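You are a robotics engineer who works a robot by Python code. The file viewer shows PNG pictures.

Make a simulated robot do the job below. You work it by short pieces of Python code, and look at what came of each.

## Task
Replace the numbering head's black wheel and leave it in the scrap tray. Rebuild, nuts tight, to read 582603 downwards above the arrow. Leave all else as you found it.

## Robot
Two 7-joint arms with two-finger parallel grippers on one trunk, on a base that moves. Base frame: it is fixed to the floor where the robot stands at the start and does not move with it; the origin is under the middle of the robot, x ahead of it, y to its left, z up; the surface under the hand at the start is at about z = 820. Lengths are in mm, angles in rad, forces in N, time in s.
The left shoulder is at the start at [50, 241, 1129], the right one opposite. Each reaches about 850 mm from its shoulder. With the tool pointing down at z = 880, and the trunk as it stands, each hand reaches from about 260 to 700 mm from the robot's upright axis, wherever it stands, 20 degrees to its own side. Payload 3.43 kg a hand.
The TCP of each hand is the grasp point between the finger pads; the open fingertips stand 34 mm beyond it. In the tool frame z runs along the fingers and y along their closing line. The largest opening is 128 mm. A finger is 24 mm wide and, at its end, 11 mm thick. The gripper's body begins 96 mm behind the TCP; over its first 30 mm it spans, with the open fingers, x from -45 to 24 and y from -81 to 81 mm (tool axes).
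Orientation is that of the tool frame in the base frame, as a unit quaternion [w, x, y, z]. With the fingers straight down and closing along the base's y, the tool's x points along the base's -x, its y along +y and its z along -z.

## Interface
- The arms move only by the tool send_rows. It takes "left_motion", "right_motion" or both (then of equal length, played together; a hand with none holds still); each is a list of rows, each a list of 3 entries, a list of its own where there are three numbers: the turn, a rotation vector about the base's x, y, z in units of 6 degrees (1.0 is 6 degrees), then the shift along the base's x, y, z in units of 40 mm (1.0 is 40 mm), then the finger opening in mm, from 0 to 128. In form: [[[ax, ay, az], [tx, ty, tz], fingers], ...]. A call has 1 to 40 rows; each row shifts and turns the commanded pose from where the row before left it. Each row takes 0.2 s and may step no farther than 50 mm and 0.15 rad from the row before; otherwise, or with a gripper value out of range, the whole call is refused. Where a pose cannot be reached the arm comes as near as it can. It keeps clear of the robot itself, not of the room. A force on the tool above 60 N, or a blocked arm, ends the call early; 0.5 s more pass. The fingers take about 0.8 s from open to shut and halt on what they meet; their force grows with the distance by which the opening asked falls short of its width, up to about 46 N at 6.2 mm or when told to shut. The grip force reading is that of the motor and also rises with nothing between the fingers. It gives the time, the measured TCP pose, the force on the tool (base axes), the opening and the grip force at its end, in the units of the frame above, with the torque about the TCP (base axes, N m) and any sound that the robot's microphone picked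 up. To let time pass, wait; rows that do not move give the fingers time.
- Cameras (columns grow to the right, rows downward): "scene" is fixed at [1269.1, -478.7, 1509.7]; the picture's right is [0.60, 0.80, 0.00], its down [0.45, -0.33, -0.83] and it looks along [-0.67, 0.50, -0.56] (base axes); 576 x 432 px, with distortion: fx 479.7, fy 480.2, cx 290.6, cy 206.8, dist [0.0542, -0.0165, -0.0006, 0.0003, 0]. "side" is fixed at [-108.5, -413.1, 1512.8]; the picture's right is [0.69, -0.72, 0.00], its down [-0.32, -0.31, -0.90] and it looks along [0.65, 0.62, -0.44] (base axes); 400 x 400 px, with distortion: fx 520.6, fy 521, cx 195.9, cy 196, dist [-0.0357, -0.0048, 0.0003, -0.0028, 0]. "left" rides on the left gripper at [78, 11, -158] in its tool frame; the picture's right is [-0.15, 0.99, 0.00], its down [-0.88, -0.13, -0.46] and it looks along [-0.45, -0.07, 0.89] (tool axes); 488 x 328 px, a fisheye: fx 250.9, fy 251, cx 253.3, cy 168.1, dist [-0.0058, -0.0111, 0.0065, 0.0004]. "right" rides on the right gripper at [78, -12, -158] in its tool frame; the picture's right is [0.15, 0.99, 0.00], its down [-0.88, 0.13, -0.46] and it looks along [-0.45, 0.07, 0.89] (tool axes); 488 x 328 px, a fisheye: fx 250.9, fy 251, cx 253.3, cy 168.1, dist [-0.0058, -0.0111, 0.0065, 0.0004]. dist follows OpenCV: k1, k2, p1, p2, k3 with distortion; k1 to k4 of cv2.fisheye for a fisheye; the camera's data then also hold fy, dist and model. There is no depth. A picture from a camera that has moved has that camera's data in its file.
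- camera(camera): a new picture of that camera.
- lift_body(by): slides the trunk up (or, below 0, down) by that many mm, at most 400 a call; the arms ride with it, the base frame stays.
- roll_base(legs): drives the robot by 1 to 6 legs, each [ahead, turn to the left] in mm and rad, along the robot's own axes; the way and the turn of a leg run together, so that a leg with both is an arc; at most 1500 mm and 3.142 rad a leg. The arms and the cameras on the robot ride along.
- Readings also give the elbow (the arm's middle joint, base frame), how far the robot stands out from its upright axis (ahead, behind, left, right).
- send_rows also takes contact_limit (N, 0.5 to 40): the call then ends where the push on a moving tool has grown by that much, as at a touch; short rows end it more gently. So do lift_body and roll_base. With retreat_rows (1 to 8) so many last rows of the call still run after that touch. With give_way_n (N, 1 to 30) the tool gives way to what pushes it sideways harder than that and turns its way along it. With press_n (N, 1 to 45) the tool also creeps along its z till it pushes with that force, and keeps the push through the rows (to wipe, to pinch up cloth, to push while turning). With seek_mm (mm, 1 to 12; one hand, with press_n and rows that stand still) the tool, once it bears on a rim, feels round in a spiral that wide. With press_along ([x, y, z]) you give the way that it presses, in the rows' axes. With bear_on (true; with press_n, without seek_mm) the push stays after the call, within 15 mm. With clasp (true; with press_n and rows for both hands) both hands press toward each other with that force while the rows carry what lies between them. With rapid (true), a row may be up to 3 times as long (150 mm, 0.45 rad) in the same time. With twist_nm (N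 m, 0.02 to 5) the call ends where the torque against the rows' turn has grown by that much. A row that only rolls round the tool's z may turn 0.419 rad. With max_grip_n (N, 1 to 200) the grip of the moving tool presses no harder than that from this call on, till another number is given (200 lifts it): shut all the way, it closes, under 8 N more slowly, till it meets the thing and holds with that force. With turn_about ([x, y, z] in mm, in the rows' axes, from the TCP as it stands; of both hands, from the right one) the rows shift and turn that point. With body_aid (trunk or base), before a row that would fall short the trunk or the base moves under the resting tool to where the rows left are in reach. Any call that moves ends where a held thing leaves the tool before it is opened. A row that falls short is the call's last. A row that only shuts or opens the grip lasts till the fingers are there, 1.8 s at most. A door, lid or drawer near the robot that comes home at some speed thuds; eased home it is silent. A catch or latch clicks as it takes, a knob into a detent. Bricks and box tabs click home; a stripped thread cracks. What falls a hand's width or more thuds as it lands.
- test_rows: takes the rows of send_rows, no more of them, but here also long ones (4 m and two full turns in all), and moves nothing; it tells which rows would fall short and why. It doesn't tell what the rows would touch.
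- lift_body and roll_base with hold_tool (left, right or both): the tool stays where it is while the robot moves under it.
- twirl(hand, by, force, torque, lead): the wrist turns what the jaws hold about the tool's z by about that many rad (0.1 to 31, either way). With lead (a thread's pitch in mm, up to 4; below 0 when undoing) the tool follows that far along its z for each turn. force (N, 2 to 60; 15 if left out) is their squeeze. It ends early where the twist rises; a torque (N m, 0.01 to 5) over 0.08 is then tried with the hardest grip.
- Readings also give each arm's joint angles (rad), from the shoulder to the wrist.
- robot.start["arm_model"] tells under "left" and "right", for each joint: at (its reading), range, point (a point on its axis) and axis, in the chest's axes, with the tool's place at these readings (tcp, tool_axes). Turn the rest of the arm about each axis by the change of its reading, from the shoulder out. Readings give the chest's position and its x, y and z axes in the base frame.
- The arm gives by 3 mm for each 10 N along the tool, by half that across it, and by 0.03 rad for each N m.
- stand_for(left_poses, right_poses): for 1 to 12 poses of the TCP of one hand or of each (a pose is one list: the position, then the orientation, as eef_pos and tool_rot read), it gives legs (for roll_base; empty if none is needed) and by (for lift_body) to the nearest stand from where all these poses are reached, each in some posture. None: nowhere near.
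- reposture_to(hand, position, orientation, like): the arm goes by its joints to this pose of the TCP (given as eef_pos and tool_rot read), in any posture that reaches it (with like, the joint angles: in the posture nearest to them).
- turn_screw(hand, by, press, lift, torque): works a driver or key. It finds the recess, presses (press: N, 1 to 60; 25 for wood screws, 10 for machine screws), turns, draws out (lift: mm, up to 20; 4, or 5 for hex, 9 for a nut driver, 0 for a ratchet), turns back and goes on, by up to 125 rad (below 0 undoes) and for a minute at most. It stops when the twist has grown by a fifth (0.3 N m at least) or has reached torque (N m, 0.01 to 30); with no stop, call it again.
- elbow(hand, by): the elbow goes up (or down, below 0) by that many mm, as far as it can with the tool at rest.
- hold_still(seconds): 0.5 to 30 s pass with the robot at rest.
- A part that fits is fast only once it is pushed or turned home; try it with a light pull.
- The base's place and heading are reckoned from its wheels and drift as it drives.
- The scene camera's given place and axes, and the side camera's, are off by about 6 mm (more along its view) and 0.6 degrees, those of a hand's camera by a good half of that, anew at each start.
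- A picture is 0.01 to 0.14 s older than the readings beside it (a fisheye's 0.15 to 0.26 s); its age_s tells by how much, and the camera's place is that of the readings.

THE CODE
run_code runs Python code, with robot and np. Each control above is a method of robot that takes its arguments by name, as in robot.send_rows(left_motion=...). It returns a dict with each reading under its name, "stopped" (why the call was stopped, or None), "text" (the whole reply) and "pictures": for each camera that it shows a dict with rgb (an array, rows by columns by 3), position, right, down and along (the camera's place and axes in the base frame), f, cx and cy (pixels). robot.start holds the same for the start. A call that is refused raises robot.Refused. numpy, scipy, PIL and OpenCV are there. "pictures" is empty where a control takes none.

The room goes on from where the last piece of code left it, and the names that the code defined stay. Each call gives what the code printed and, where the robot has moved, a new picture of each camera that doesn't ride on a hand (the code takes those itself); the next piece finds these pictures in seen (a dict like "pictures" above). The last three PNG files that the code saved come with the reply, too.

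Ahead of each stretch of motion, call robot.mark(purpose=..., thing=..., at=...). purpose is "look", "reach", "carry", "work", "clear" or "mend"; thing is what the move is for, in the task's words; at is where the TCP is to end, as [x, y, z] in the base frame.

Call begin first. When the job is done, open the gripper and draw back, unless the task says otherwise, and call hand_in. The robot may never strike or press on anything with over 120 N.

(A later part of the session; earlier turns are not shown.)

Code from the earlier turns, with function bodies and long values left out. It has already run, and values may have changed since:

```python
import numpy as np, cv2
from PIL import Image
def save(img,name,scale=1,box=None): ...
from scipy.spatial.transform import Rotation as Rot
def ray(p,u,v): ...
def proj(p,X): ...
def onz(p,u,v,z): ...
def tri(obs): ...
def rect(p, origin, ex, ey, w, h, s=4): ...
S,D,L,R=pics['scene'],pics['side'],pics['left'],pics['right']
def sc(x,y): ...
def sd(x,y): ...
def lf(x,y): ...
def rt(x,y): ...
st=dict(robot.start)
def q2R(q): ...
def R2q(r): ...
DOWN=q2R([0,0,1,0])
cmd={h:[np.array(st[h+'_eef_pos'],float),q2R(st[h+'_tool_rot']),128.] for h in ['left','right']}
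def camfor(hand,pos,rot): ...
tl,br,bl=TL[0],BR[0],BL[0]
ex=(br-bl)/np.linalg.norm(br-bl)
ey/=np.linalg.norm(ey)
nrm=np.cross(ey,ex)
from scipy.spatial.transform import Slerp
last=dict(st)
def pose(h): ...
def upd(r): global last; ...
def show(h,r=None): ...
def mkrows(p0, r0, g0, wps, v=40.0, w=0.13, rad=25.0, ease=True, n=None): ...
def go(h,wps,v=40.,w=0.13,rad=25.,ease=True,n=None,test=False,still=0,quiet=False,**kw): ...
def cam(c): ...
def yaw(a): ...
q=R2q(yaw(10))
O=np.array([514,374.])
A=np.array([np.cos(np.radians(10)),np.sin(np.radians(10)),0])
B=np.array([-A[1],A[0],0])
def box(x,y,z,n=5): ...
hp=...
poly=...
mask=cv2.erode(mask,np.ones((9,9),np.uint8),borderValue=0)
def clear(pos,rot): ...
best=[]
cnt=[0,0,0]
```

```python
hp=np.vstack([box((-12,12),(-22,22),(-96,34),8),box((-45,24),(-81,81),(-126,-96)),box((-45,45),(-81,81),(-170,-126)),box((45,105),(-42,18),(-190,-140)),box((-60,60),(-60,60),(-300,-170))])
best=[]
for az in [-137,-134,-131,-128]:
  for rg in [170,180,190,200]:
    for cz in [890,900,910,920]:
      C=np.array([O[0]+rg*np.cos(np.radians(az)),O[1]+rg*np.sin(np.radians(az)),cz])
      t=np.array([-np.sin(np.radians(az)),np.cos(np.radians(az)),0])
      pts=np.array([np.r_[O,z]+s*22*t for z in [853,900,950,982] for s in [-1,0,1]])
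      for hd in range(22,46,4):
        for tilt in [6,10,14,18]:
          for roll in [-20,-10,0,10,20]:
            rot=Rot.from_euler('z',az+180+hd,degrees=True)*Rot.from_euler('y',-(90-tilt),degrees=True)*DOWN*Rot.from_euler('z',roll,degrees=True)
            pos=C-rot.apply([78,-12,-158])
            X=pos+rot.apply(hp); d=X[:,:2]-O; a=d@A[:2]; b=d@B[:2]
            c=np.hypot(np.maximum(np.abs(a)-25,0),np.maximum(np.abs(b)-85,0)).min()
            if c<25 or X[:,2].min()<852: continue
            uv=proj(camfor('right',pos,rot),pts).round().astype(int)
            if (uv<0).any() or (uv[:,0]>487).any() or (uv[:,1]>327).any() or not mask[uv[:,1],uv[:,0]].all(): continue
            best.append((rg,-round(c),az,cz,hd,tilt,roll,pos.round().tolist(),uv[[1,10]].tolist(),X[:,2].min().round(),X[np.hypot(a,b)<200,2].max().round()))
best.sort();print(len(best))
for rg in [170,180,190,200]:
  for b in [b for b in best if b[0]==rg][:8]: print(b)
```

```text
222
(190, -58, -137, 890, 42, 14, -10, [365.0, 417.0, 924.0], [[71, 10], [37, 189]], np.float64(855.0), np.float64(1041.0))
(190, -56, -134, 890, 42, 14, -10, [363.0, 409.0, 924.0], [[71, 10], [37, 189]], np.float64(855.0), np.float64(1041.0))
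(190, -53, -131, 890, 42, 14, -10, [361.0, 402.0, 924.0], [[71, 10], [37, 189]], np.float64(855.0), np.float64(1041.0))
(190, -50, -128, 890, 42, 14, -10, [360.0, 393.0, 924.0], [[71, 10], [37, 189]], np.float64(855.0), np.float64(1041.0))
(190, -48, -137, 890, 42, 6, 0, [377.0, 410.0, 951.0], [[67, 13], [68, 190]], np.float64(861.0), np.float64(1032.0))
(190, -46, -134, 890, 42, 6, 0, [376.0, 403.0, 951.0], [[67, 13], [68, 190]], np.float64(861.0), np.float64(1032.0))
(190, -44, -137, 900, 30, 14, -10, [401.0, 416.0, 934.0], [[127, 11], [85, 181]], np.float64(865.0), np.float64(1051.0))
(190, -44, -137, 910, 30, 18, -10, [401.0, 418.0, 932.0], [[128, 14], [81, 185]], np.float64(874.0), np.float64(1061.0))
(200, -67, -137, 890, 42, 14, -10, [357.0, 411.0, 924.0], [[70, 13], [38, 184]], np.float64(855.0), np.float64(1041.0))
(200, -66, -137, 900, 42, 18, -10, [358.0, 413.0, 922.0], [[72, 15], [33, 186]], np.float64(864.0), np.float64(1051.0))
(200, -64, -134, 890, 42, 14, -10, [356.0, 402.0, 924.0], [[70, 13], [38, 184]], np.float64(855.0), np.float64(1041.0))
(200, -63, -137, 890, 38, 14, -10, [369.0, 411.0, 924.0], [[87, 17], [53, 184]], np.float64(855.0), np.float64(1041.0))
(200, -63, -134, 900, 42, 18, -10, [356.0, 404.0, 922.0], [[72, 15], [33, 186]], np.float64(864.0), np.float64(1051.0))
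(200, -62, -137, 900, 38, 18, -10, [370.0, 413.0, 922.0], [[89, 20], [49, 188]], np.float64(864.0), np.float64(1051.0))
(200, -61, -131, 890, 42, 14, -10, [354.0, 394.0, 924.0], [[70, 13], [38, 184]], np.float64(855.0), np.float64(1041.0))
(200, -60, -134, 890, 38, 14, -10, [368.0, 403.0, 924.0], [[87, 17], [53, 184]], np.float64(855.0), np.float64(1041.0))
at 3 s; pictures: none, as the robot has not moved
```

```python
az,rg,cz,hd,tilt,roll=-134,190,905,33,15,-8
C=np.array([O[0]+rg*np.cos(np.radians(az)),O[1]+rg*np.sin(np.radians(az)),cz])
rotV=Rot.from_euler('z',az+180+hd,degrees=True)*Rot.from_euler('y',-(90-tilt),degrees=True)*DOWN*Rot.from_euler('z',roll,degrees=True)
posV=C-rotV.apply([78,-12,-158]);print(C,posV,posV-rotV.apply([0,0,236]))
X=posV+rotV.apply(hp); d=X[:,:2]-O; a=d@A[:2]; b=d@B[:2]
print(np.hypot(np.maximum(np.abs(a)-25,0),np.maximum(np.abs(b)-85,0)).min(),X[:,2].min())
print(proj(camfor('right',posV,rotV),[np.r_[O,z] for z in [853,900,950,982]]))
pre=posV-[80,0,0]
r0=cmd['right'][1]
mid=Slerp([0,1],Rot.concatenate([r0,rotV]))([0.5])[0]
wpsV=[([415,40,1020],mid,0),(pre,rotV,0)]
rows,_,_,_=mkrows(*cmd['right'],wpsV,rad=150)
p,q=cmd['right'][0].copy(),cmd['right'][1]
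for rw in rows:
    p=p+np.array(rw[1])*40;q=Rot.from_rotvec(np.array(rw[0])*6,degrees=True)*q
    X=p+q.apply(hp);print(p.round(),(p-q.apply([0,0,236])).round(),X[:,2].min().round(),X[:,0].max().round())
go('right',wpsV,rad=150,test=True)
```

```text
[382.01 237.33 905.  ] [392.55 410.68 937.1 ] [349.05 186.91 998.18]
44.626952650675406 870.482141843127
[[114.22   9.7 ]
 [ 93.99  72.26]
 [ 80.56 141.55]
 [ 76.68 182.93]]
[ 458. -305. 1058.] [ 293. -325. 1226.] 1025.0 493.0
[ 454. -274. 1055.] [ 287. -306. 1218.] 1022.0 490.0
[ 449. -235. 1050.] [ 281. -282. 1209.] 1018.0 487.0
[ 444. -197. 1046.] [ 275. -258. 1199.] 1014.0 483.0
[ 440. -159. 1042.] [ 271. -234. 1189.] 1011.0 479.0
[ 435. -120. 1038.] [ 268. -209. 1179.] 1007.0 475.0
[ 430.  -82. 1033.] [ 266. -185. 1168.] 1003.0 471.0
[ 424.  -43. 1028.] [ 265. -160. 1157.] 999.0 465.0
[ 418.   -5. 1023.] [ 263. -135. 1146.] 994.0 459.0
[ 411.   32. 1017.] [ 263. -110. 1133.] 989.0 452.0
[ 403.   70. 1011.] [ 262.  -84. 1121.] 983.0 444.0
[ 395.  107. 1004.] [ 261.  -57. 1108.] 971.0 435.0
[386. 144. 996.] [ 261.  -30. 1095.] 960.0 425.0
[376. 181. 988.] [ 260.   -2. 1081.] 947.0 414.0
[366. 218. 980.] [ 260.   26. 1068.] 934.0 402.0
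[356. 255. 972.] [ 260.   55. 1054.] 921.0 395.0
[346. 291. 964.] [ 262.   84. 1040.] 909.0 390.0
[335. 328. 956.] [ 263.  115. 1027.] 897.0 384.0
[325. 365. 947.] [ 266.  146. 1014.] 885.0 380.0
[317. 394. 941.] [ 268.  172. 1004.] 876.0 378.0
[313. 411. 937.] [269. 187. 998.] 870.0 376.0
21 right hand would fall short: row 16, 20, 21 (row 16: joint 5 at its end (1 is at the shoulder); short by 5.0 mm and 0.0 rad; no clear posture reaches the last pose from here; with body_aid the robot looks for a place from which the rows are in reach)
at 3 s; pictures: scene, side
```

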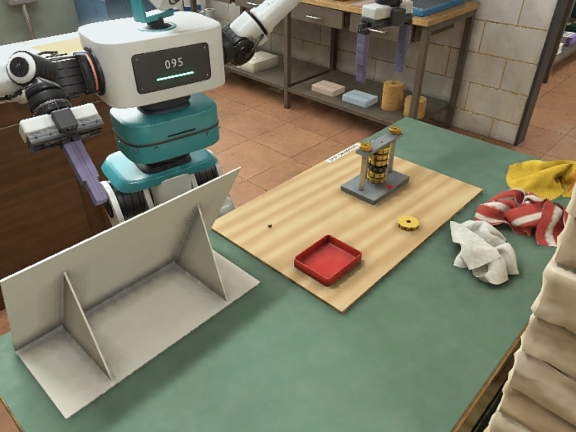

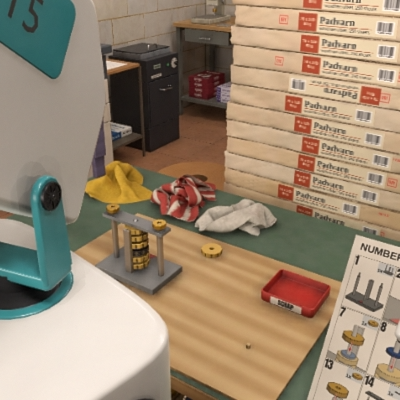

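```python
from scipy.optimize import least_squares
AM=robot.start['arm_model']
def fk(h,q,chest=(0,0,1129)):
    m=AM[h]; Rr=np.eye(3); t=np.zeros(3); pts=[]
    for i in range(7):
        pt=np.array(m['point'][i]); ax=np.array(m['axis'][i]); ax=ax/np.linalg.norm(ax)
        pts.append(Rr@pt+t+chest)
        Ri=Rot.from_rotvec(ax*(q[i]-m['at'][i])).as_matrix()
        t=Rr@(pt-Ri@pt)+t; Rr=Rr@Ri
    return Rr@np.array(m['tcp'])+t+chest,Rot.from_matrix(Rr@np.array(m['tool_axes']).T),np.array(pts)
print(fk('right',last['right_joint angles'])[0],last['chest position'])
def ik(h,pos,rot,q0,chest=(0,0,1129)):
    rg=np.array(AM[h]['range'])
    def f(q):
        p,r,_=fk(h,q,chest); return np.r_[(p-pos)/100,(r*rot.inv()).as_rotvec(),0.003*(q-q0)]
    s=least_squares(f,np.clip(q0,rg[:,0]+.03,rg[:,1]-.03),bounds=(rg[:,0]+.02,rg[:,1]-.02))
    return s.x,np.linalg.norm(s.fun[:6])
rng=np.random.default_rng(0)
for k in range(10):
    rgq=np.array(AM['right']['range']); q0=np.array(last['right_joint angles'])+rng.normal(0,.7,7)*(k>0)
    q,e=ik('right',pre,rotV,q0); print(q,round(e,3),fk('right',q)[2][3].round())
for dx in [0,30,60,80]:
    print(dx,robot.stand_for(right_poses=[list(pre+[dx,0,0])+R2q(rotV)])['text'])
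```

```text
[ 460.28 -321.9  1059.3 ] [0.1, -0.5, 1129.3]
[ 1.01 -0.36 -1.55  1.37 -2.84  0.48 -2.54] 0.0 [ 290. -112.  979.]
[ 1.01 -0.36 -1.55  1.37 -2.84  0.48 -2.54] 0.0 [ 290. -112.  979.]
[ 0.91 -0.37 -1.47  1.37 -2.79  0.51 -2.74] 0.0 [ 274. -111.  957.]
[ 1.   -0.36 -1.54  1.37 -2.84  0.48 -2.56] 0.0 [ 288. -112.  977.]
[ 1.01 -0.36 -1.55  1.37 -2.84  0.48 -2.54] 0.0 [ 290. -112.  979.]
[ 1.01 -0.36 -1.55  1.37 -2.84  0.48 -2.54] 0.0 [ 290. -112.  979.]
[ 0.99 -0.36 -1.54  1.37  0.31 -0.48  0.56] 0.0 [ 287. -112.  975.]
[ 1.01 -0.36 -1.55  1.37 -2.84  0.48 -2.54] 0.0 [ 290. -112.  979.]
[ 1.01 -0.36 -1.55  1.37 -2.84  0.48 -2.54] 0.0 [ 290. -112.  979.]
[ 0.81 -0.38 -1.39  1.37 -2.75  0.54 -2.91] 0.0 [ 256. -107.  939.]
0 legs: [[0.0, -1.571], [-75.0, 0.0], [0.0, 1.571]]
by: 0.0
30 legs: [[0.0, -1.571], [-75.0, 0.0], [0.0, 1.571]]
by: 0.0
60 legs: [[0.0, -1.571], [-75.0, 0.0], [0.0, 1.571]]
by: 0.0
80 legs: [[0.0, -1.571], [-75.0, 0.0], [0.0, 1.571]]
by: 0.0
at 3 s; pictures: scene, side
```

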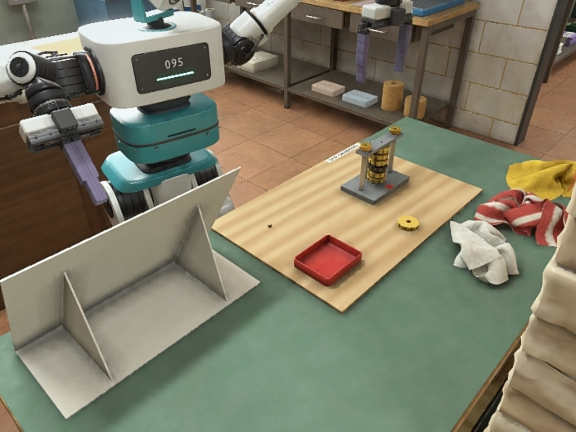

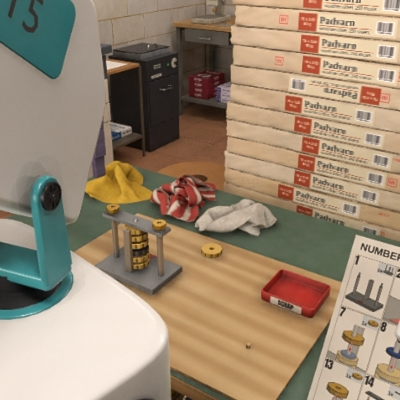

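```python
def viewpose(az,rg,cz,hd,tilt,roll):
    C=np.array([O[0]+rg*np.cos(np.radians(az)),O[1]+rg*np.sin(np.radians(az)),cz])
    r=Rot.from_euler('z',az+180+hd,degrees=True)*Rot.from_euler('y',-(90-tilt),degrees=True)*DOWN*Rot.from_euler('z',roll,degrees=True)
    return C-r.apply([78,-12,-158]),r
def predrive(pos,rot,ah,th):
    e=np.array([ah*np.sin(th)/th,ah*(1-np.cos(th))/th,0]); Rz=Rot.from_euler('z',-th)
    return Rz.apply(pos-e),Rz*rot
import io,contextlib
for ah,th in [(110,.175),(120,.22)]:
  for vp in [(-134,190,905,33,15,-8),(-130,190,910,33,18,-8),(-130,200,915,30,18,0),(-130,200,915,30,18,-20)]:
    pv,rv=viewpose(*vp); pp,rp=predrive(pv,rv,ah,th)
    q,e=ik('right',pp,rp,np.array([1.4,-.2,-1.6,1.4,-2.5,.5,-2.4]))
    mid=Slerp([0,1],Rot.concatenate([r0,rp]))([0.5])[0]
    print(ah,th,vp,pp.round(),q,fk('right',q)[2][3].round(),proj(camfor('right',pv,rv),[np.r_[O,z] for z in [853,982]]).round().tolist())
    go('right',[([420,20,1020],mid,0),(pp,rp,0)],rad=150,test=True)
```

```text
110 0.175 (-134, 190, 905, 33, 15, -8) [349. 346. 937.] [ 0.66 -0.24 -1.24  1.6  -2.84  0.71 -2.98] [ 236. -149.  898.] [[114.0, 10.0], [77.0, 183.0]]
19 right hand would fall short: row 6, 14, 15, 16, 17, 18, 19 (row 6: joint 4 at its end (1 is at the shoulder); short by 30.0 mm and 0.052 rad; another posture of the arm reaches the last pose; with body_aid the robot looks for a place from which the rows are in reach)
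110 0.175 (-130, 190, 910, 33, 18, -8) [345. 339. 933.] [ 0.92 -0.17 -1.44  1.62 -2.84  0.67 -2.64] [ 292. -170.  947.] [[114.0, 15.0], [74.0, 188.0]]
19 every row is in reach
110 0.175 (-130, 200, 915, 30, 18, 0) [357. 328. 940.] [ 0.61 -0.23 -1.17  1.66 -2.84  0.82 -2.92] [ 226. -151.  889.] [[124.0, 34.0], [105.0, 199.0]]
19 right hand would fall short: row 16 (row 16: joint 5 at its end (1 is at the shoulder); short by 8.0 mm and 0.017 rad; another posture of the arm reaches the last pose; with body_aid the robot looks for a place from which the rows are in reach)
110 0.175 (-130, 200, 915, 30, 18, -20) [332. 334. 932.] [ 0.79 -0.18 -1.36  1.67 -2.84  0.77 -2.98] [ 267. -165.  921.] [[138.0, -8.0], [64.0, 146.0]]
19 right hand would fall short: row 6, 8, 15, 16, 17, 18, 19 (row 6: joint 4 at its end (1 is at the shoulder); short by 39.0 mm and 0.087 rad; another posture of the arm reaches the last pose; with body_aid the robot looks for a place from which the rows are in reach)
120 0.22 (-134, 190, 905, 33, 15, -8) [354. 328. 937.] [ 0.64 -0.2  -1.22  1.66 -2.84  0.75 -2.98] [ 234. -161.  892.] [[114.0, 10.0], [77.0, 183.0]]
19 right hand would fall short: row 6, 14, 15, 16, 17, 18, 19 (row 6: joint 4 at its end (1 is at the shoulder); short by 29.0 mm and 0.052 rad; another posture of the arm reaches the last pose; with body_aid the robot looks for a place from which the rows are in reach)
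120 0.22 (-130, 190, 910, 33, 18, -8) [350. 322. 933.] [ 0.65 -0.19 -1.23  1.69 -2.84  0.79 -2.98] [ 237. -166.  893.] [[114.0, 15.0], [74.0, 188.0]]
19 right hand would fall short: row 15, 16, 17, 18, 19 (row 15: joint 5 at its end (1 is at the shoulder); short by 13.0 mm and 0.017 rad; another posture of the arm reaches the last pose; with body_aid the robot looks for a place from which the rows are in reach)
120 0.22 (-130, 200, 915, 30, 18, 0) [361. 310. 940.] [ 0.57 -0.2  -1.14  1.72 -2.84  0.85 -2.94] [ 219. -161.  881.] [[124.0, 34.0], [105.0, 199.0]]
18 right hand would fall short: row 15, 16, 17, 18 (row 15: joint 5 at its end (1 is at the shoulder); short by 32.0 mm and 0.07 rad; another posture of the arm reaches the last pose; with body_aid the robot looks for a place from which the rows are in reach)
120 0.22 (-130, 200, 915, 30, 18, -20) [336. 318. 932.] [ 0.78 -0.15 -1.34  1.73 -2.84  0.82 -2.98] [ 266. -177.  916.] [[138.0, -8.0], [64.0, 146.0]]
19 right hand would fall short: row 6, 8, 16, 17, 18, 19 (row 6: joint 4 at its end (1 is at the shoulder); short by 38.0 mm and 0.07 rad; another posture of the arm reaches the last pose; with body_aid the robot looks for a place from which the rows are in reach)
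at 3 s; pictures: scene, side
```

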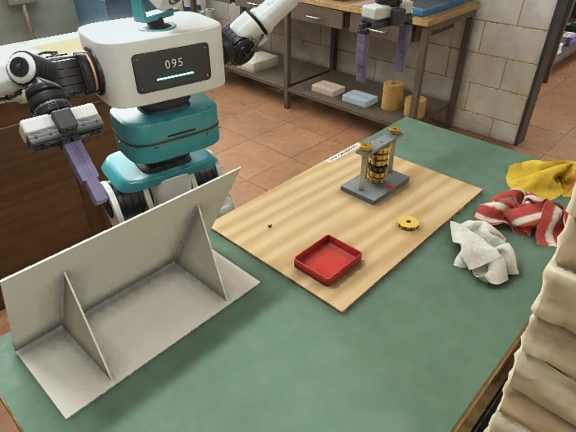

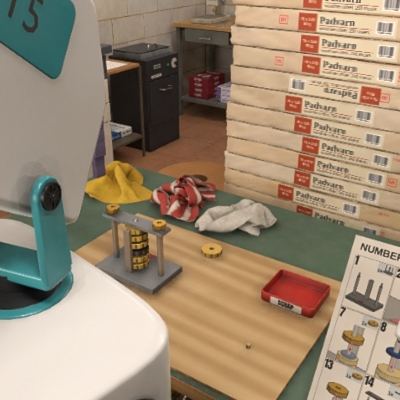

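```python
ah,th=110,.175
pv,rv=viewpose(-132,190,908,33,16,-8); pp,rp=predrive(pv,rv,ah,th)
print(pv,pp,proj(camfor('right',pv,rv),[np.r_[O,z] for z in [853,982]]).round().tolist())
X=pv+rv.apply(hp); d=X[:,:2]-O; a=d@A[:2]; b=d@B[:2]
print(np.hypot(np.maximum(np.abs(a)-25,0),np.maximum(np.abs(b)-85,0)).min(),X[:,2].min())
qc=np.array(last['right_joint angles'])
def sheetdist(X):
    d=X-tl; u=d@ex; v=d@ey; n=d@nrm
    return np.sqrt(np.maximum(np.maximum(-u,u-470),0)**2+np.maximum(np.maximum(-v,v-310),0)**2+n**2).min()
for j1 in [1.4,1.7,2.0]:
    q,e=ik('right',pp,rp,np.array([j1,-.2,-1.9,1.6,0,-.6,.5])); el=fk('right',q)[2][3]
    elw=Rot.from_euler('z',th).apply(el)+[109.4,9.6,0]
    print(q,e,el.round(),elw.round(),sheetdist(elw[None]))
    if j1==1.7: qV=q
for s in np.linspace(0,1,11):
    p,r,pts=fk('right',qc+(qV-qc)*s); X=p+r.apply(hp)
    print(round(s,1),p.round(),X[:,2].min().round(),sheetdist(X).round(),pts[3].round(),sheetdist(pts[3][None]).round())
```

```text
[391.42 406.94 937.09] [346.86 342.18 937.09] [[115.0, 10.0], [76.0, 183.0]]
42.1583082247696 873.3235918573716
[ 1.08 -0.17 -1.59  1.62  0.13 -0.64  0.87] 4.9122574158220215e-06 [ 316. -169.  986.] [ 450. -102.  986.] 71.2344586433045
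[ 1.14 -0.17 -1.64  1.62  0.1  -0.64  0.98] 8.283652810521037e-06 [ 324. -168. 1002.] [ 458. -100. 1002.] 73.63317822944177
[ 1.2  -0.18 -1.69  1.62  0.08 -0.63  1.08] 1.1853132810504734e-05 [ 330. -167. 1018.] [ 464.  -97. 1018.] 77.33025549483658
0.0 [ 460. -322. 1059.] 1027.0 103.0 [  98. -548. 1145.] 526.0
0.1 [ 464. -220. 1038.] 997.0 70.0 [ 148. -535. 1152.] 487.0
0.2 [ 452. -123. 1029.] 989.0 59.0 [ 196. -515. 1151.] 443.0
0.3 [ 433.  -37. 1033.] 993.0 109.0 [ 239. -487. 1143.] 398.0
0.4 [ 417.   38. 1044.] 1011.0 87.0 [ 278. -453. 1129.] 353.0
0.5 [ 408.  103. 1055.] 1024.0 81.0 [ 308. -413. 1110.] 310.0
0.6 [ 407.  160. 1058.] 980.0 102.0 [ 331. -368. 1088.] 271.0
0.7 [ 408.  213. 1048.] 959.0 88.0 [ 343. -320. 1064.] 239.0
0.8 [ 403.  261. 1022.] 934.0 133.0 [ 346. -270. 1041.] 215.0
0.9 [385. 305. 983.] 907.0 175.0 [ 340. -219. 1019.] 200.0
1.0 [347. 342. 937.] 873.0 229.0 [ 324. -168. 1002.] 194.0
at 3 s; pictures: none, as the robot has not moved
```

```python
def ik2(h,pos,rot,q0,chest=(0,0,1129)):
    rg=np.array(AM[h]['range'])
    def f(q):
        p,r,_=fk(h,q,chest); return np.r_[(p-pos)/100,(r*rot.inv()).as_rotvec(),0.0005*(q-q0),0.05*(q[0]-q0[0])]
    s=least_squares(f,np.clip(q0,rg[:,0]+.03,rg[:,1]-.03),bounds=(rg[:,0]+.02,rg[:,1]-.02))
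    return s.x,np.linalg.norm(s.fun[:6])
for j1 in [1.6,1.8,2.0]:
    q,e=ik2('right',pp,rp,np.array([j1,-.2,-2.1,1.6,0,-.6,1.5])); el=fk('right',q)[2][3]
    elw=Rot.from_euler('z',th).apply(el)+[109.4,9.6,0]
    print(q,round(e,4),el.round(),elw.round(),sheetdist(elw[None]))
    if j1==1.8: qV=q
for s in np.linspace(0,1,11):
    p,r,pts=fk('right',qc+(qV-qc)*s); X=p+r.apply(hp)
    print(round(s,1),p.round(),X[:,2].min().round(),sheetdist(X).round(),pts[3].round(),sheetdist(pts[3][None]).round())
```

```text
[ 1.6  -0.29 -2.    1.62 -0.11 -0.64  1.79] 0.0 [ 342. -136. 1129.] [ 470.  -64. 1129.] 136.8621606008438
[ 1.78 -0.38 -2.13  1.62 -0.19 -0.67  2.12] 0.0 [ 327. -110. 1178.] [ 451.  -42. 1178.] 183.59055005674813
[ 1.78 -0.38 -2.13  1.62 -0.19 -0.67  2.12] 0.0006 [ 327. -110. 1178.] [ 451.  -42. 1178.] 183.69156551496982
0.0 [ 460. -322. 1059.] 1027.0 103.0 [  98. -548. 1145.] 526.0
0.1 [ 470. -217. 1047.] 1006.0 70.0 [ 152. -533. 1159.] 486.0
0.2 [ 461. -119. 1041.] 1001.0 58.0 [ 203. -508. 1170.] 447.0
0.3 [ 443.  -31. 1041.] 1000.0 105.0 [ 249. -475. 1180.] 408.0
0.4 [ 422.   46. 1043.] 1010.0 92.0 [ 287. -433. 1187.] 372.0
0.5 [ 404.  115. 1042.] 1011.0 108.0 [ 318. -385. 1192.] 341.0
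0.6 [ 389.  176. 1035.] 983.0 129.0 [ 340. -332. 1194.] 314.0
0.7 [ 378.  231. 1020.] 968.0 131.0 [ 352. -276. 1193.] 294.0
0.8 [368. 277. 997.] 942.0 171.0 [ 354. -220. 1190.] 280.0
0.9 [358. 315. 968.] 912.0 195.0 [ 346. -163. 1185.] 274.0
1.0 [347. 342. 937.] 873.0 229.0 [ 327. -110. 1178.] 278.0
at 3 s; pictures: none, as the robot has not moved
```

```python
qV,_=ik2('right',pp,rp,np.array([1.68,-.2,-2.1,1.6,0,-.6,1.9]))
midr=Rot.from_euler('z',42,degrees=True)*Rot.from_euler('y',-50,degrees=True)*DOWN
midp=np.array([420,60,1040.])
t=go('right',[(midp,midr,0)],test=True)
if 'every row is in reach' in t['text']:
    robot.mark(purpose='look',thing='digits on the numbering head',at=pp.tolist())
    go('right',[(midp,midr,0)])
    qc=np.array(last['right_joint angles']);print(qc,qV)
    ok=True
    for s in np.linspace(0,1,11):
        p,r,pts=fk('right',qc+(qV-qc)*s); X=p+r.apply(hp)
        dh=np.hypot(*(X[:,:2]-[524,309]).T).min()
        print(round(s,1),p.round(),X[:,2].min().round(),sheetdist(X).round(),dh.round())
        ok&=X[:,2].min()>860 and sheetdist(X)>70 and dh>60
    if ok:
        r=upd(robot.reposture_to(hand='right',position=pp.tolist(),orientation=R2q(rp),like=qV.tolist()))
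        print(r['text'])
        cmd['right']=[*pose('right'),0.]
        P2=cam('right'); save(np.ascontiguousarray(P2['rgb'][::-1,::-1]),'a.png',3)
```

```text
12 every row is in reach
right t 5.6 pos [ 420.2   60.9 1039. ] rot [ 18.25 -47.49  39.15] F [-0.1, 0.6, 0.6] T [-0.01, 0.05, 0.01] w 0.0 gf 34.9 stop None
[ 1.8   0.45 -1.54  2.23 -2.13  1.16 -1.9 ] [ 1.68 -0.33 -2.06  1.62 -0.15 -0.65  1.94]
0.0 [ 420.   60. 1040.] 1009.0 165.0 230.0
0.1 [ 370.  101. 1002.] 961.0 171.0 221.0
0.2 [319. 137. 981.] 941.0 199.0 232.0
0.3 [275. 171. 975.] 934.0 236.0 231.0
0.4 [243. 204. 979.] 946.0 206.0 234.0
0.5 [228. 238. 987.] 954.0 199.0 221.0
0.6 [230. 271. 993.] 943.0 215.0 203.0
0.7 [246. 302. 992.] 940.0 201.0 184.0
0.8 [274. 326. 983.] 924.0 217.0 173.0
0.9 [309. 340. 963.] 903.0 222.0 159.0
1.0 [347. 342. 937.] 873.0 229.0 147.0
Traceback (most recent call last):
  File "code15", line 17, in <module>
    r=upd(robot.reposture_to(hand='right',position=pp.tolist(),orientation=R2q(rp),like=qV.tolist()))
          ~~~~~~~~~~~~~~~~~~^^^^^^^^^^^^^^^^^^^^^^^^^^^^^^^^^^^^^^^^^^^^^^^^^^^^^^^^^^^^^^^^^^^^^^^^
Refused: it found no way there; nothing moved
at 6 s; pictures: scene, side
```

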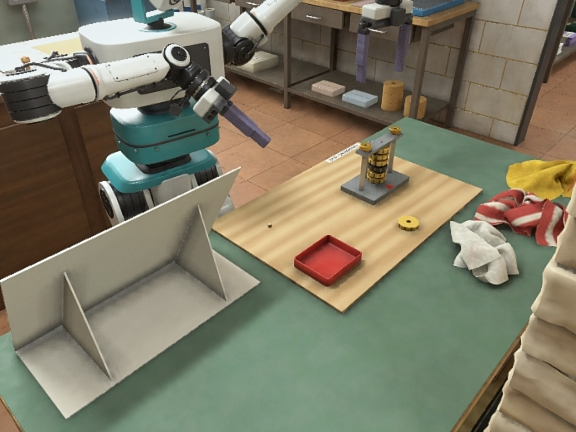

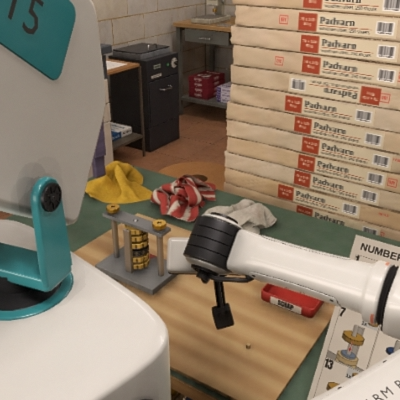

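```python
import time
t0=time.time()
res=[]
for az in [-134,-128,-122]:
  for rg in [160,175,190]:
    for cz in [920,940,960,980]:
      C=np.array([O[0]+rg*np.cos(np.radians(az)),O[1]+rg*np.sin(np.radians(az)),cz])
      t=np.array([-np.sin(np.radians(az)),np.cos(np.radians(az)),0])
      pts=np.array([np.r_[O,z]+s*22*t for z in [853,900,950,982] for s in [-1,0,1]])
      qual=min(251*rg/(rg**2+(cz-z)**2) for z in [858,943])
      for hd in [28,34,40,46]:
        for tilt in [20,26,32,38]:
          for roll in [-25,-12,0,12]:
            pos,rot=viewpose(az,rg,cz,hd,tilt,roll)
            X=pos+rot.apply(hp); d=X[:,:2]-O; a=d@A[:2]; b=d@B[:2]
            c=np.hypot(np.maximum(np.abs(a)-25,0),np.maximum(np.abs(b)-85,0)).min()
            if c<28 or X[:,2].min()<860: continue
            dn=np.hypot(a,b+66); hi=X[:,2]>1075
            cn=dn[hi].min() if hi.any() else 999
            if cn<120: continue
            uv=proj(camfor('right',pos,rot),pts).round().astype(int)
            if (uv<0).any() or (uv[:,0]>487).any() or (uv[:,1]>327).any() or not mask[uv[:,1],uv[:,0]].all(): continue
            res.append((tilt,round(qual,2),round(c),round(cn),(az,rg,cz,hd,tilt,roll)))
print(len(res),time.time()-t0)
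for tilt in [20,26,32,38]:
    rr=sorted([r for r in res if r[0]==tilt],key=lambda r:(-r[1],-r[2]))[:4]
    for r_ in rr:
        pv,rv=viewpose(*r_[4]); pp,rp=predrive(pv,rv,100,.175)
        out=None
        for j1 in [1.7,1.5,1.3,1.1,.9]:
            q,e=ik2('right',pp,rp,np.array([j1,-.2,-1.8,1.6,-2.6,.7,-2.2]))
            if e<1e-3 and q[4]>-2.8 and abs(q[0]-j1)<.05:
                elw=Rot.from_euler('z',.175).apply(fk('right',q)[2][3])+[99.5,8.7,0]; out=(q,elw.round(),sheetdist(elw[None]).round());break
        print(r_,out)
```

```text
0 0.45232152938842773
at 6 s; pictures: none, as the robot has not moved
```

```python
def cyl(r,zs,c=(0,0)): return np.array([[c[0]+r*np.cos(t),c[1]+r*np.sin(t),z] for t in np.linspace(0,2*np.pi,12,endpoint=False) for z in zs])
hp=np.vstack([box((-12,12),(-22,22),(-96,34),8),box((-45,24),(-81,81),(-126,-96)),box((-45,35),(-81,81),(-160,-126)),box((55,100),(-35,12),(-185,-145)),cyl(52,[-170,-200,-236,-285])])
res=[]
for az in [-140,-134,-128,-122]:
  for rg in [160,175,190,205]:
    for cz in [910,925,940,960,980]:
      C=np.array([O[0]+rg*np.cos(np.radians(az)),O[1]+rg*np.sin(np.radians(az)),cz])
      t=np.array([-np.sin(np.radians(az)),np.cos(np.radians(az)),0])
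      pts=np.array([np.r_[O,z]+s*20*t for z in [853,900,950,975] for s in [-1,0,1]])
      qual=min(251*rg/(rg**2+(cz-z)**2) for z in [858,943])
      for hd in [28,34,40,46]:
        for tilt in [20,26,32,38]:
          for roll in [-25,-12,0,12]:
            pos,rot=viewpose(az,rg,cz,hd,tilt,roll)
            X=pos+rot.apply(hp); d=X[:,:2]-O; a=d@A[:2]; b=d@B[:2]
            c=np.hypot(np.maximum(np.abs(a)-25,0),np.maximum(np.abs(b)-85,0)).min()
            if c<25 or X[:,2].min()<860: continue
            cn=np.hypot(a,b)[X[:,2]>980].min()
            if cn<100: continue
            uv=proj(camfor('right',pos,rot),pts).round().astype(int)
            if (uv<0).any() or (uv[:,0]>487).any() or (uv[:,1]>327).any() or not mask[uv[:,1],uv[:,0]].all(): continue
            res.append((tilt,round(float(qual),2),round(c),round(cn),(az,rg,cz,hd,tilt,roll)))
print(len(res))
for tilt in [20,26,32,38]:
    rr=sorted([r for r in res if r[0]==tilt],key=lambda r:(-r[1],-r[2]))[:5]
    for r_ in rr:
        pv,rv=viewpose(*r_[4]); pp,rp=predrive(pv,rv,100,.175)
        out=None
        for j1 in [1.7,1.5,1.3,1.1,.9]:
            q,e=ik2('right',pp,rp,np.array([j1,-.2,-1.8,1.6,-2.6,.7,-2.2]))
            if e<1e-3 and q[4]>-2.8 and abs(q[0]-j1)<.05:
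                elw=Rot.from_euler('z',.175).apply(fk('right',q)[2][3])+[99.5,8.7,0]; out=(q,elw.round(),sheetdist(elw[None]).round());break
        print(r_,out)
```

```text
8
(26, 1.15, 66, 105, (-134, 205, 910, 28, 26, -25)) None
(26, 1.15, 62, 105, (-140, 205, 910, 28, 26, -25)) None
(26, 1.15, 59, 105, (-128, 205, 910, 28, 26, -25)) None
(26, 1.15, 52, 105, (-122, 205, 910, 28, 26, -25)) (array([ 1.3 , -0.12, -1.76,  1.69, -2.77,  0.6 , -2.52]), array([ 470., -114., 1044.]), np.float64(86.0))
(32, 1.11, 64, 100, (-140, 205, 925, 28, 32, -25)) (array([ 1.29, -0.38, -1.73,  1.49, -2.76,  0.96, -2.35]), array([ 432.,  -42., 1048.]), np.float64(135.0))
(32, 1.11, 64, 100, (-134, 205, 925, 28, 32, -25)) (array([ 1.5 , -0.34, -1.86,  1.57, -2.68,  0.79, -2.19]), array([ 450.,  -51., 1103.]), np.float64(144.0))
(32, 1.11, 58, 100, (-128, 205, 925, 28, 32, -25)) (array([ 1.7 , -0.33, -2.  ,  1.63, -2.73,  0.6 , -1.97]), array([ 452.,  -54., 1158.]), np.float64(169.0))
(32, 1.11, 51, 100, (-122, 205, 925, 28, 32, -25)) (array([ 1.7 , -0.25, -2.01,  1.67, -2.75,  0.48, -2.03]), array([ 464.,  -75., 1159.]), np.float64(155.0))
at 6 s; pictures: none, as the robot has not moved
```

```python
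res=[]
for az in [-134,-128]:
  for rg in [160,175,190,205]:
    for cz in [910,925,940,960]:
      C=np.array([O[0]+rg*np.cos(np.radians(az)),O[1]+rg*np.sin(np.radians(az)),cz])
      t=np.array([-np.sin(np.radians(az)),np.cos(np.radians(az)),0])
      pts=np.array([np.r_[O,z]+s*22*t for z in [850,900,950,990] for s in [-1,0,1]])
      qual=min(251*rg/(rg**2+(cz-z)**2) for z in [858,943])
      for hd in [10,16,22,28,34]:
        for tilt in [26,31,36,41]:
          for roll in [-25,-35,-45,-55,-65,-75]:
            pos,rot=viewpose(az,rg,cz,hd,tilt,roll)
            X=pos+rot.apply(hp); d=X[:,:2]-O; a=d@A[:2]; b=d@B[:2]
            c=np.hypot(np.maximum(np.abs(a)-25,0),np.maximum(np.abs(b)-85,0)).min()
            if c<35 or X[:,2].min()<858: continue
            cn=np.hypot(a,b)[X[:,2]>980].min()
            if cn<105: continue
            uv=proj(camfor('right',pos,rot),pts).round().astype(int)
            if (uv<0).any() or (uv[:,0]>487).any() or (uv[:,1]>327).any() or not mask[uv[:,1],uv[:,0]].all(): continue
            res.append((tilt,round(float(qual),2),round(c),round(cn),(az,rg,cz,hd,tilt,roll),X[:,2].min().round()))
print(len(res))
for tilt in [26,31,36,41]:
    rr=sorted([r for r in res if r[0]==tilt],key=lambda r:(-r[1],-r[3]))[:5]
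    for r_ in rr:
        pv,rv=viewpose(*r_[4]); pp,rp=predrive(pv,rv,100,.175)
        out=None
        for j1 in [1.7,1.5,1.3,1.1,.9]:
            q,e=ik2('right',pp,rp,np.array([j1,-.2,-1.8,1.6,-2.6,.7,-2.2]))
            if e<1e-3 and q[4]>-2.8 and abs(q[0]-j1)<.05:
                elw=Rot.from_euler('z',.175).apply(fk('right',q)[2][3])+[99.5,8.7,0]; out=(q,elw.round(),sheetdist(elw[None]).round());break
        print(r_,out)
```

```text
5
(26, 1.15, 66, 105, (-134, 205, 910, 28, 26, -25), np.float64(867.0)) None
(26, 1.15, 59, 105, (-128, 205, 910, 28, 26, -25), np.float64(867.0)) None
(26, 1.11, 38, 109, (-128, 205, 925, 10, 26, -45), np.float64(861.0)) None
(26, 1.11, 42, 105, (-134, 205, 925, 16, 26, -35), np.float64(872.0)) None
(26, 1.11, 47, 105, (-128, 205, 925, 16, 26, -35), np.float64(872.0)) None
at 6 s; pictures: none, as the robot has not moved
```

```python
robot.mark(purpose='reach',thing='numbering head',at=[446,521,1134])
r=upd(robot.roll_base(legs=[[100,0.175]]))
print(r['text'])
for h in ['left','right']: cmd[h]=[*pose(h),cmd[h][2]]
L2=cam('left');R2=cam('right')
save(L2['rgb'],'a.png',3); save(np.ascontiguousarray(R2['rgb'][::-1,::-1]),'b.png',3)
```

```text
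t: 7.3
left_eef_pos: [445.8, 518.2, 1134.5]
left_tool_rot: [0.0, -0.084, 0.996, -0.001]
left_force: [0.3, -0.3, -0.1]
left_torque: [0.0, -0.01, 0.03]
left_grip_width: 128.0
left_finger_force: 0.1
left_joint angles: [-0.346, 2.267, 0.48, 1.391, 2.206, -1.712, 0.157]
left_elbow: [150.3, 498.7, 1312.4]
right_eef_pos: [501.0, 138.7, 1039.9]
right_tool_rot: [0.381, -0.395, 0.816, 0.184]
right_force: [0.8, 0.0, 0.4]
right_torque: [0.01, -0.02, -0.01]
right_grip_width: 0.0
right_finger_force: 35.4
right_joint angles: [1.801, 0.452, -1.543, 2.234, -2.138, 1.161, -1.902]
right_elbow: [482.0, -290.1, 1195.0]
trunk travel left (down, up): [-299.0, 102.0]
robot x, y, heading: [94.9, 8.5, 0.169]
stands out: [476.0, 280.0, 542.0, 413.0]
chest position: [97.3, 8.5, 1127.8]
chest axes: [[0.9858, 0.1679, -0.0001], [-0.1679, 0.9858, -0.0001], [0.0001, 0.0001, 1.0]]
at 7 s; pictures: scene, side, a.png, b.png
```

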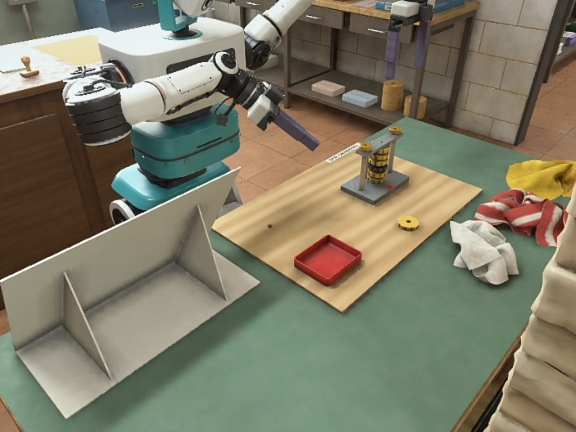

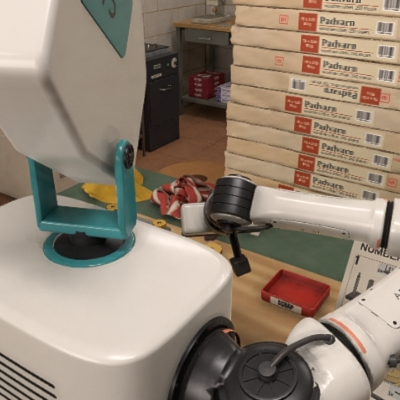

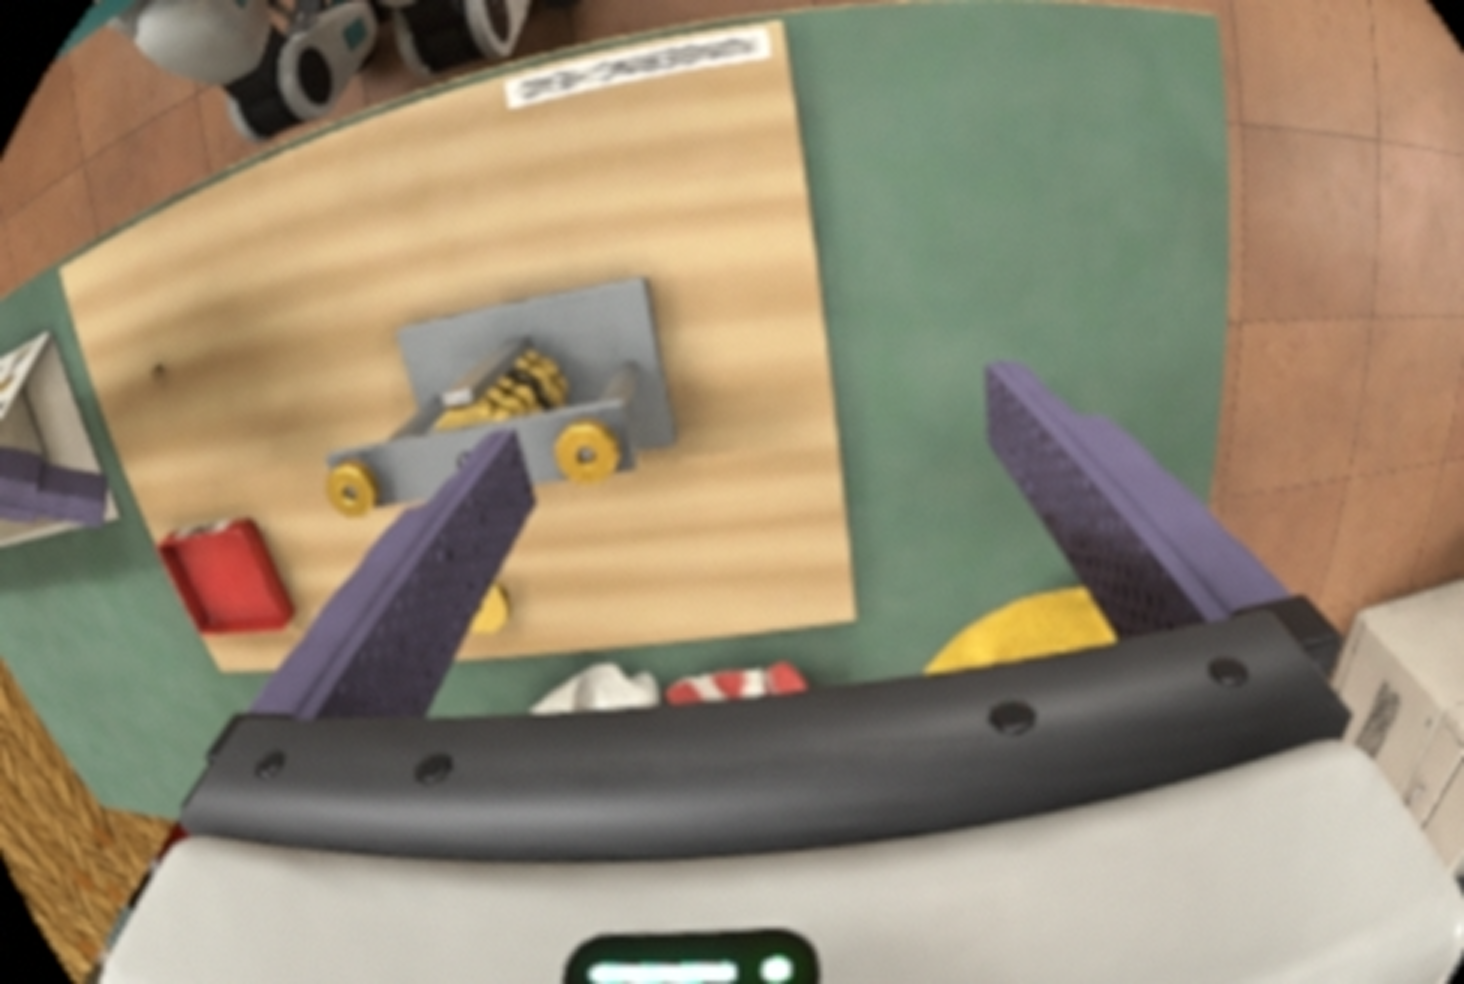

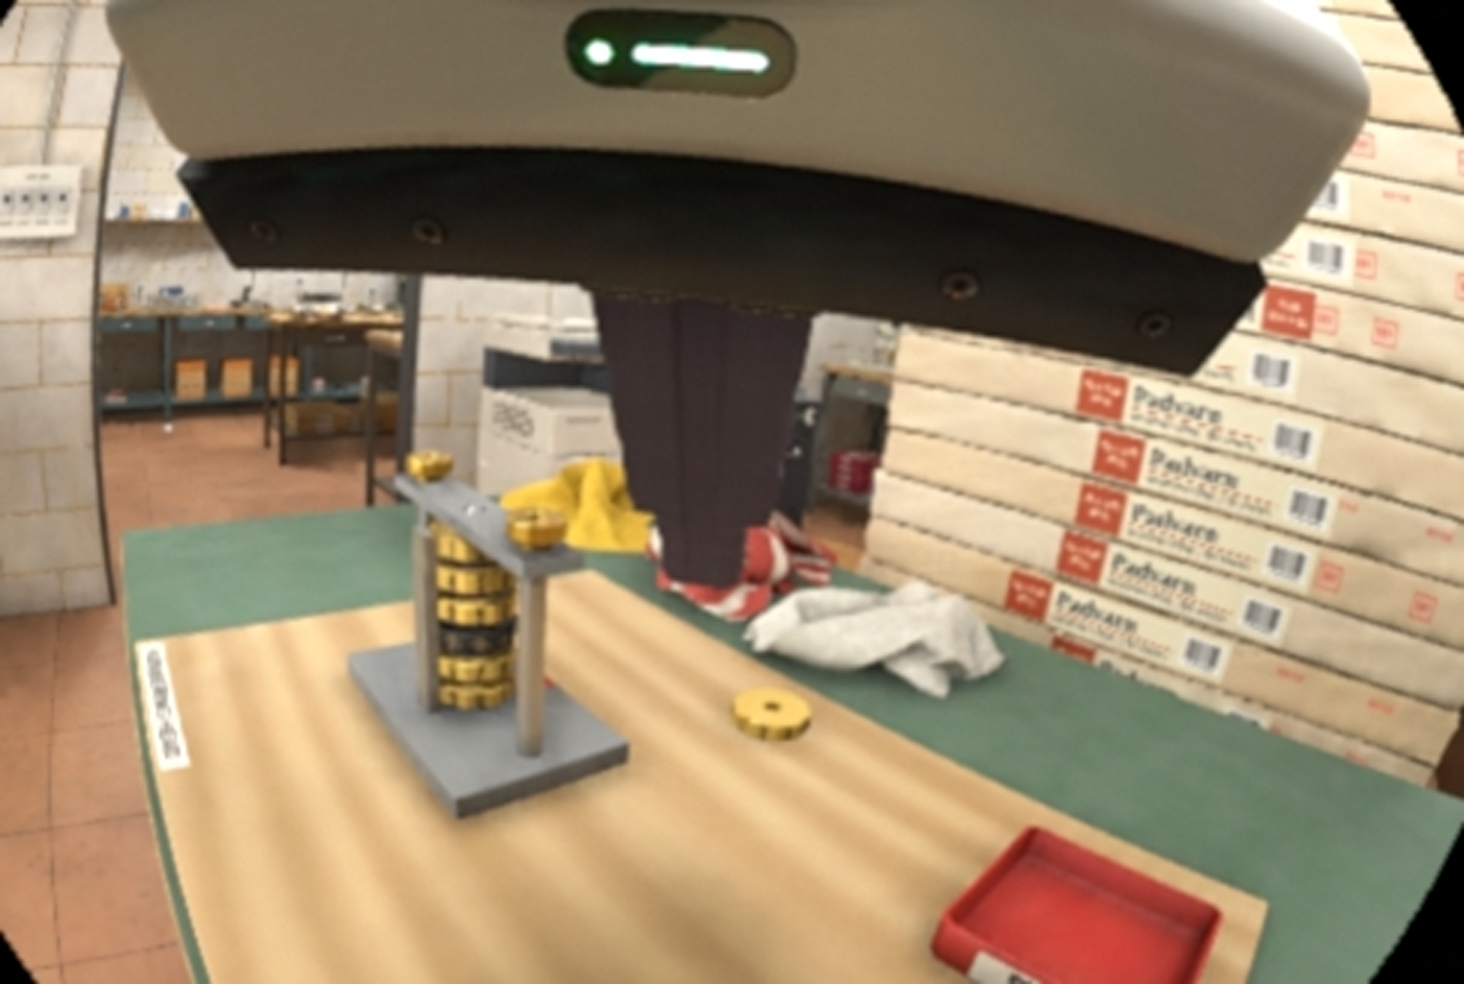

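```python
def camavg(c,n=4):
    ps=[cam(c) for _ in range(n)]
    p=dict(ps[-1]); p['rgb']=np.mean([q['rgb'].astype(float) for q in ps],0).round().astype(np.uint8)
    if c in('left','right'): p['tcp']=pose(c)
    return p
def crop(p,box,s,marks=None,flip=False):
    x0,y0,x1,y1=box; img=cv2.resize(p['rgb'][y0:y1,x0:x1],None,fx=s,fy=s,interpolation=cv2.INTER_CUBIC).copy()
    if marks is not None:
        for u,v in proj(p,marks):
            cv2.circle(img,(int(round(((u-x0+.5)*s-.5)*16)),int(round(((v-y0+.5)*s-.5)*16))),24,(255,0,0),-1,cv2.LINE_AA,4)
    return np.ascontiguousarray(img[::-1,::-1]) if flip else img
L2=camavg('left');R2=camavg('right')
def l3(p,x,y): return (p,(x+.5)/3-.5,(y+.5)/3-.5)
def r3(p,x,y): return (p,487-((x+.5)/3-.5),327-((y+.5)/3-.5))
print('nutL',tri([l3(L2,586,453),r3(R2,429,457)]))
print('nutR',tri([l3(L2,351,490),r3(R2,535,517)]))
print('base rear R',tri([l3(L2,398,329),r3(R2,458,799)]))
print('base rear L',tri([l3(L2,645,279),r3(R2,349,656)]))
print('plate rear R',tri([l3(L2,328,455),r3(R2,527,562)]))
print('plate rear L',tri([l3(L2,623,401),r3(R2,393,479)]))
print('board rear L',tri([l3(L2,783,19),r3(R2,135,640)]))
print('board far L',tri([l3(L2,856,620),r3(R2,588,567)]))
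p,q=pose('left')
tips=np.array([[x,y,34] for x in(-12,12) for y in(-75,-64,64,75)])
Image.fromarray(np.hstack([crop(L2,(140,110,200,190),10,p+q.apply(tips)),crop(L2,(310,100,370,180),10,p+q.apply(tips))])).save('a.png')
Image.fromarray(crop(R2,(270,50,380,185),9,flip=True)).save('b.png')
p,q=pose('right')
tips2=np.array([[x,y,34] for x in(-12,12) for y in(-11,0,11)])
p0=np.array(st['right_eef_pos']);q0=q2R(st['right_tool_rot'])
Image.fromarray(np.hstack([crop(R,(140,100,200,180),8,p0+q0.apply(tips)),crop(R,(305,125,365,205),8,p0+q0.apply(tips)),crop(R2,(225,115,285,195),8,p+q.apply(tips2))])).save('c.png')
```

```text
nutL (array([506.39, 439.61, 975.4 ]), [1.5, 1.5])
nutR (array([527.04, 308.6 , 976.86]), [1.5, 1.5])
base rear R (array([477.25, 282.44, 844.81]), [4.1, 4.1])
base rear L (array([450.75, 449.91, 841.23]), [3.5, 3.5])
plate rear R (array([514.86, 288.18, 962.64]), [2.8, 2.8])
plate rear L (array([486.71, 455.39, 958.29]), [1.6, 1.6])
board rear L (array([289.56, 529.6 , 826.49]), [4.1, 4.1])
board far L (array([701.05, 598.49, 828.15]), [0.6, 0.6])
at 7 s; pictures: a.png, b.png, c.png
```

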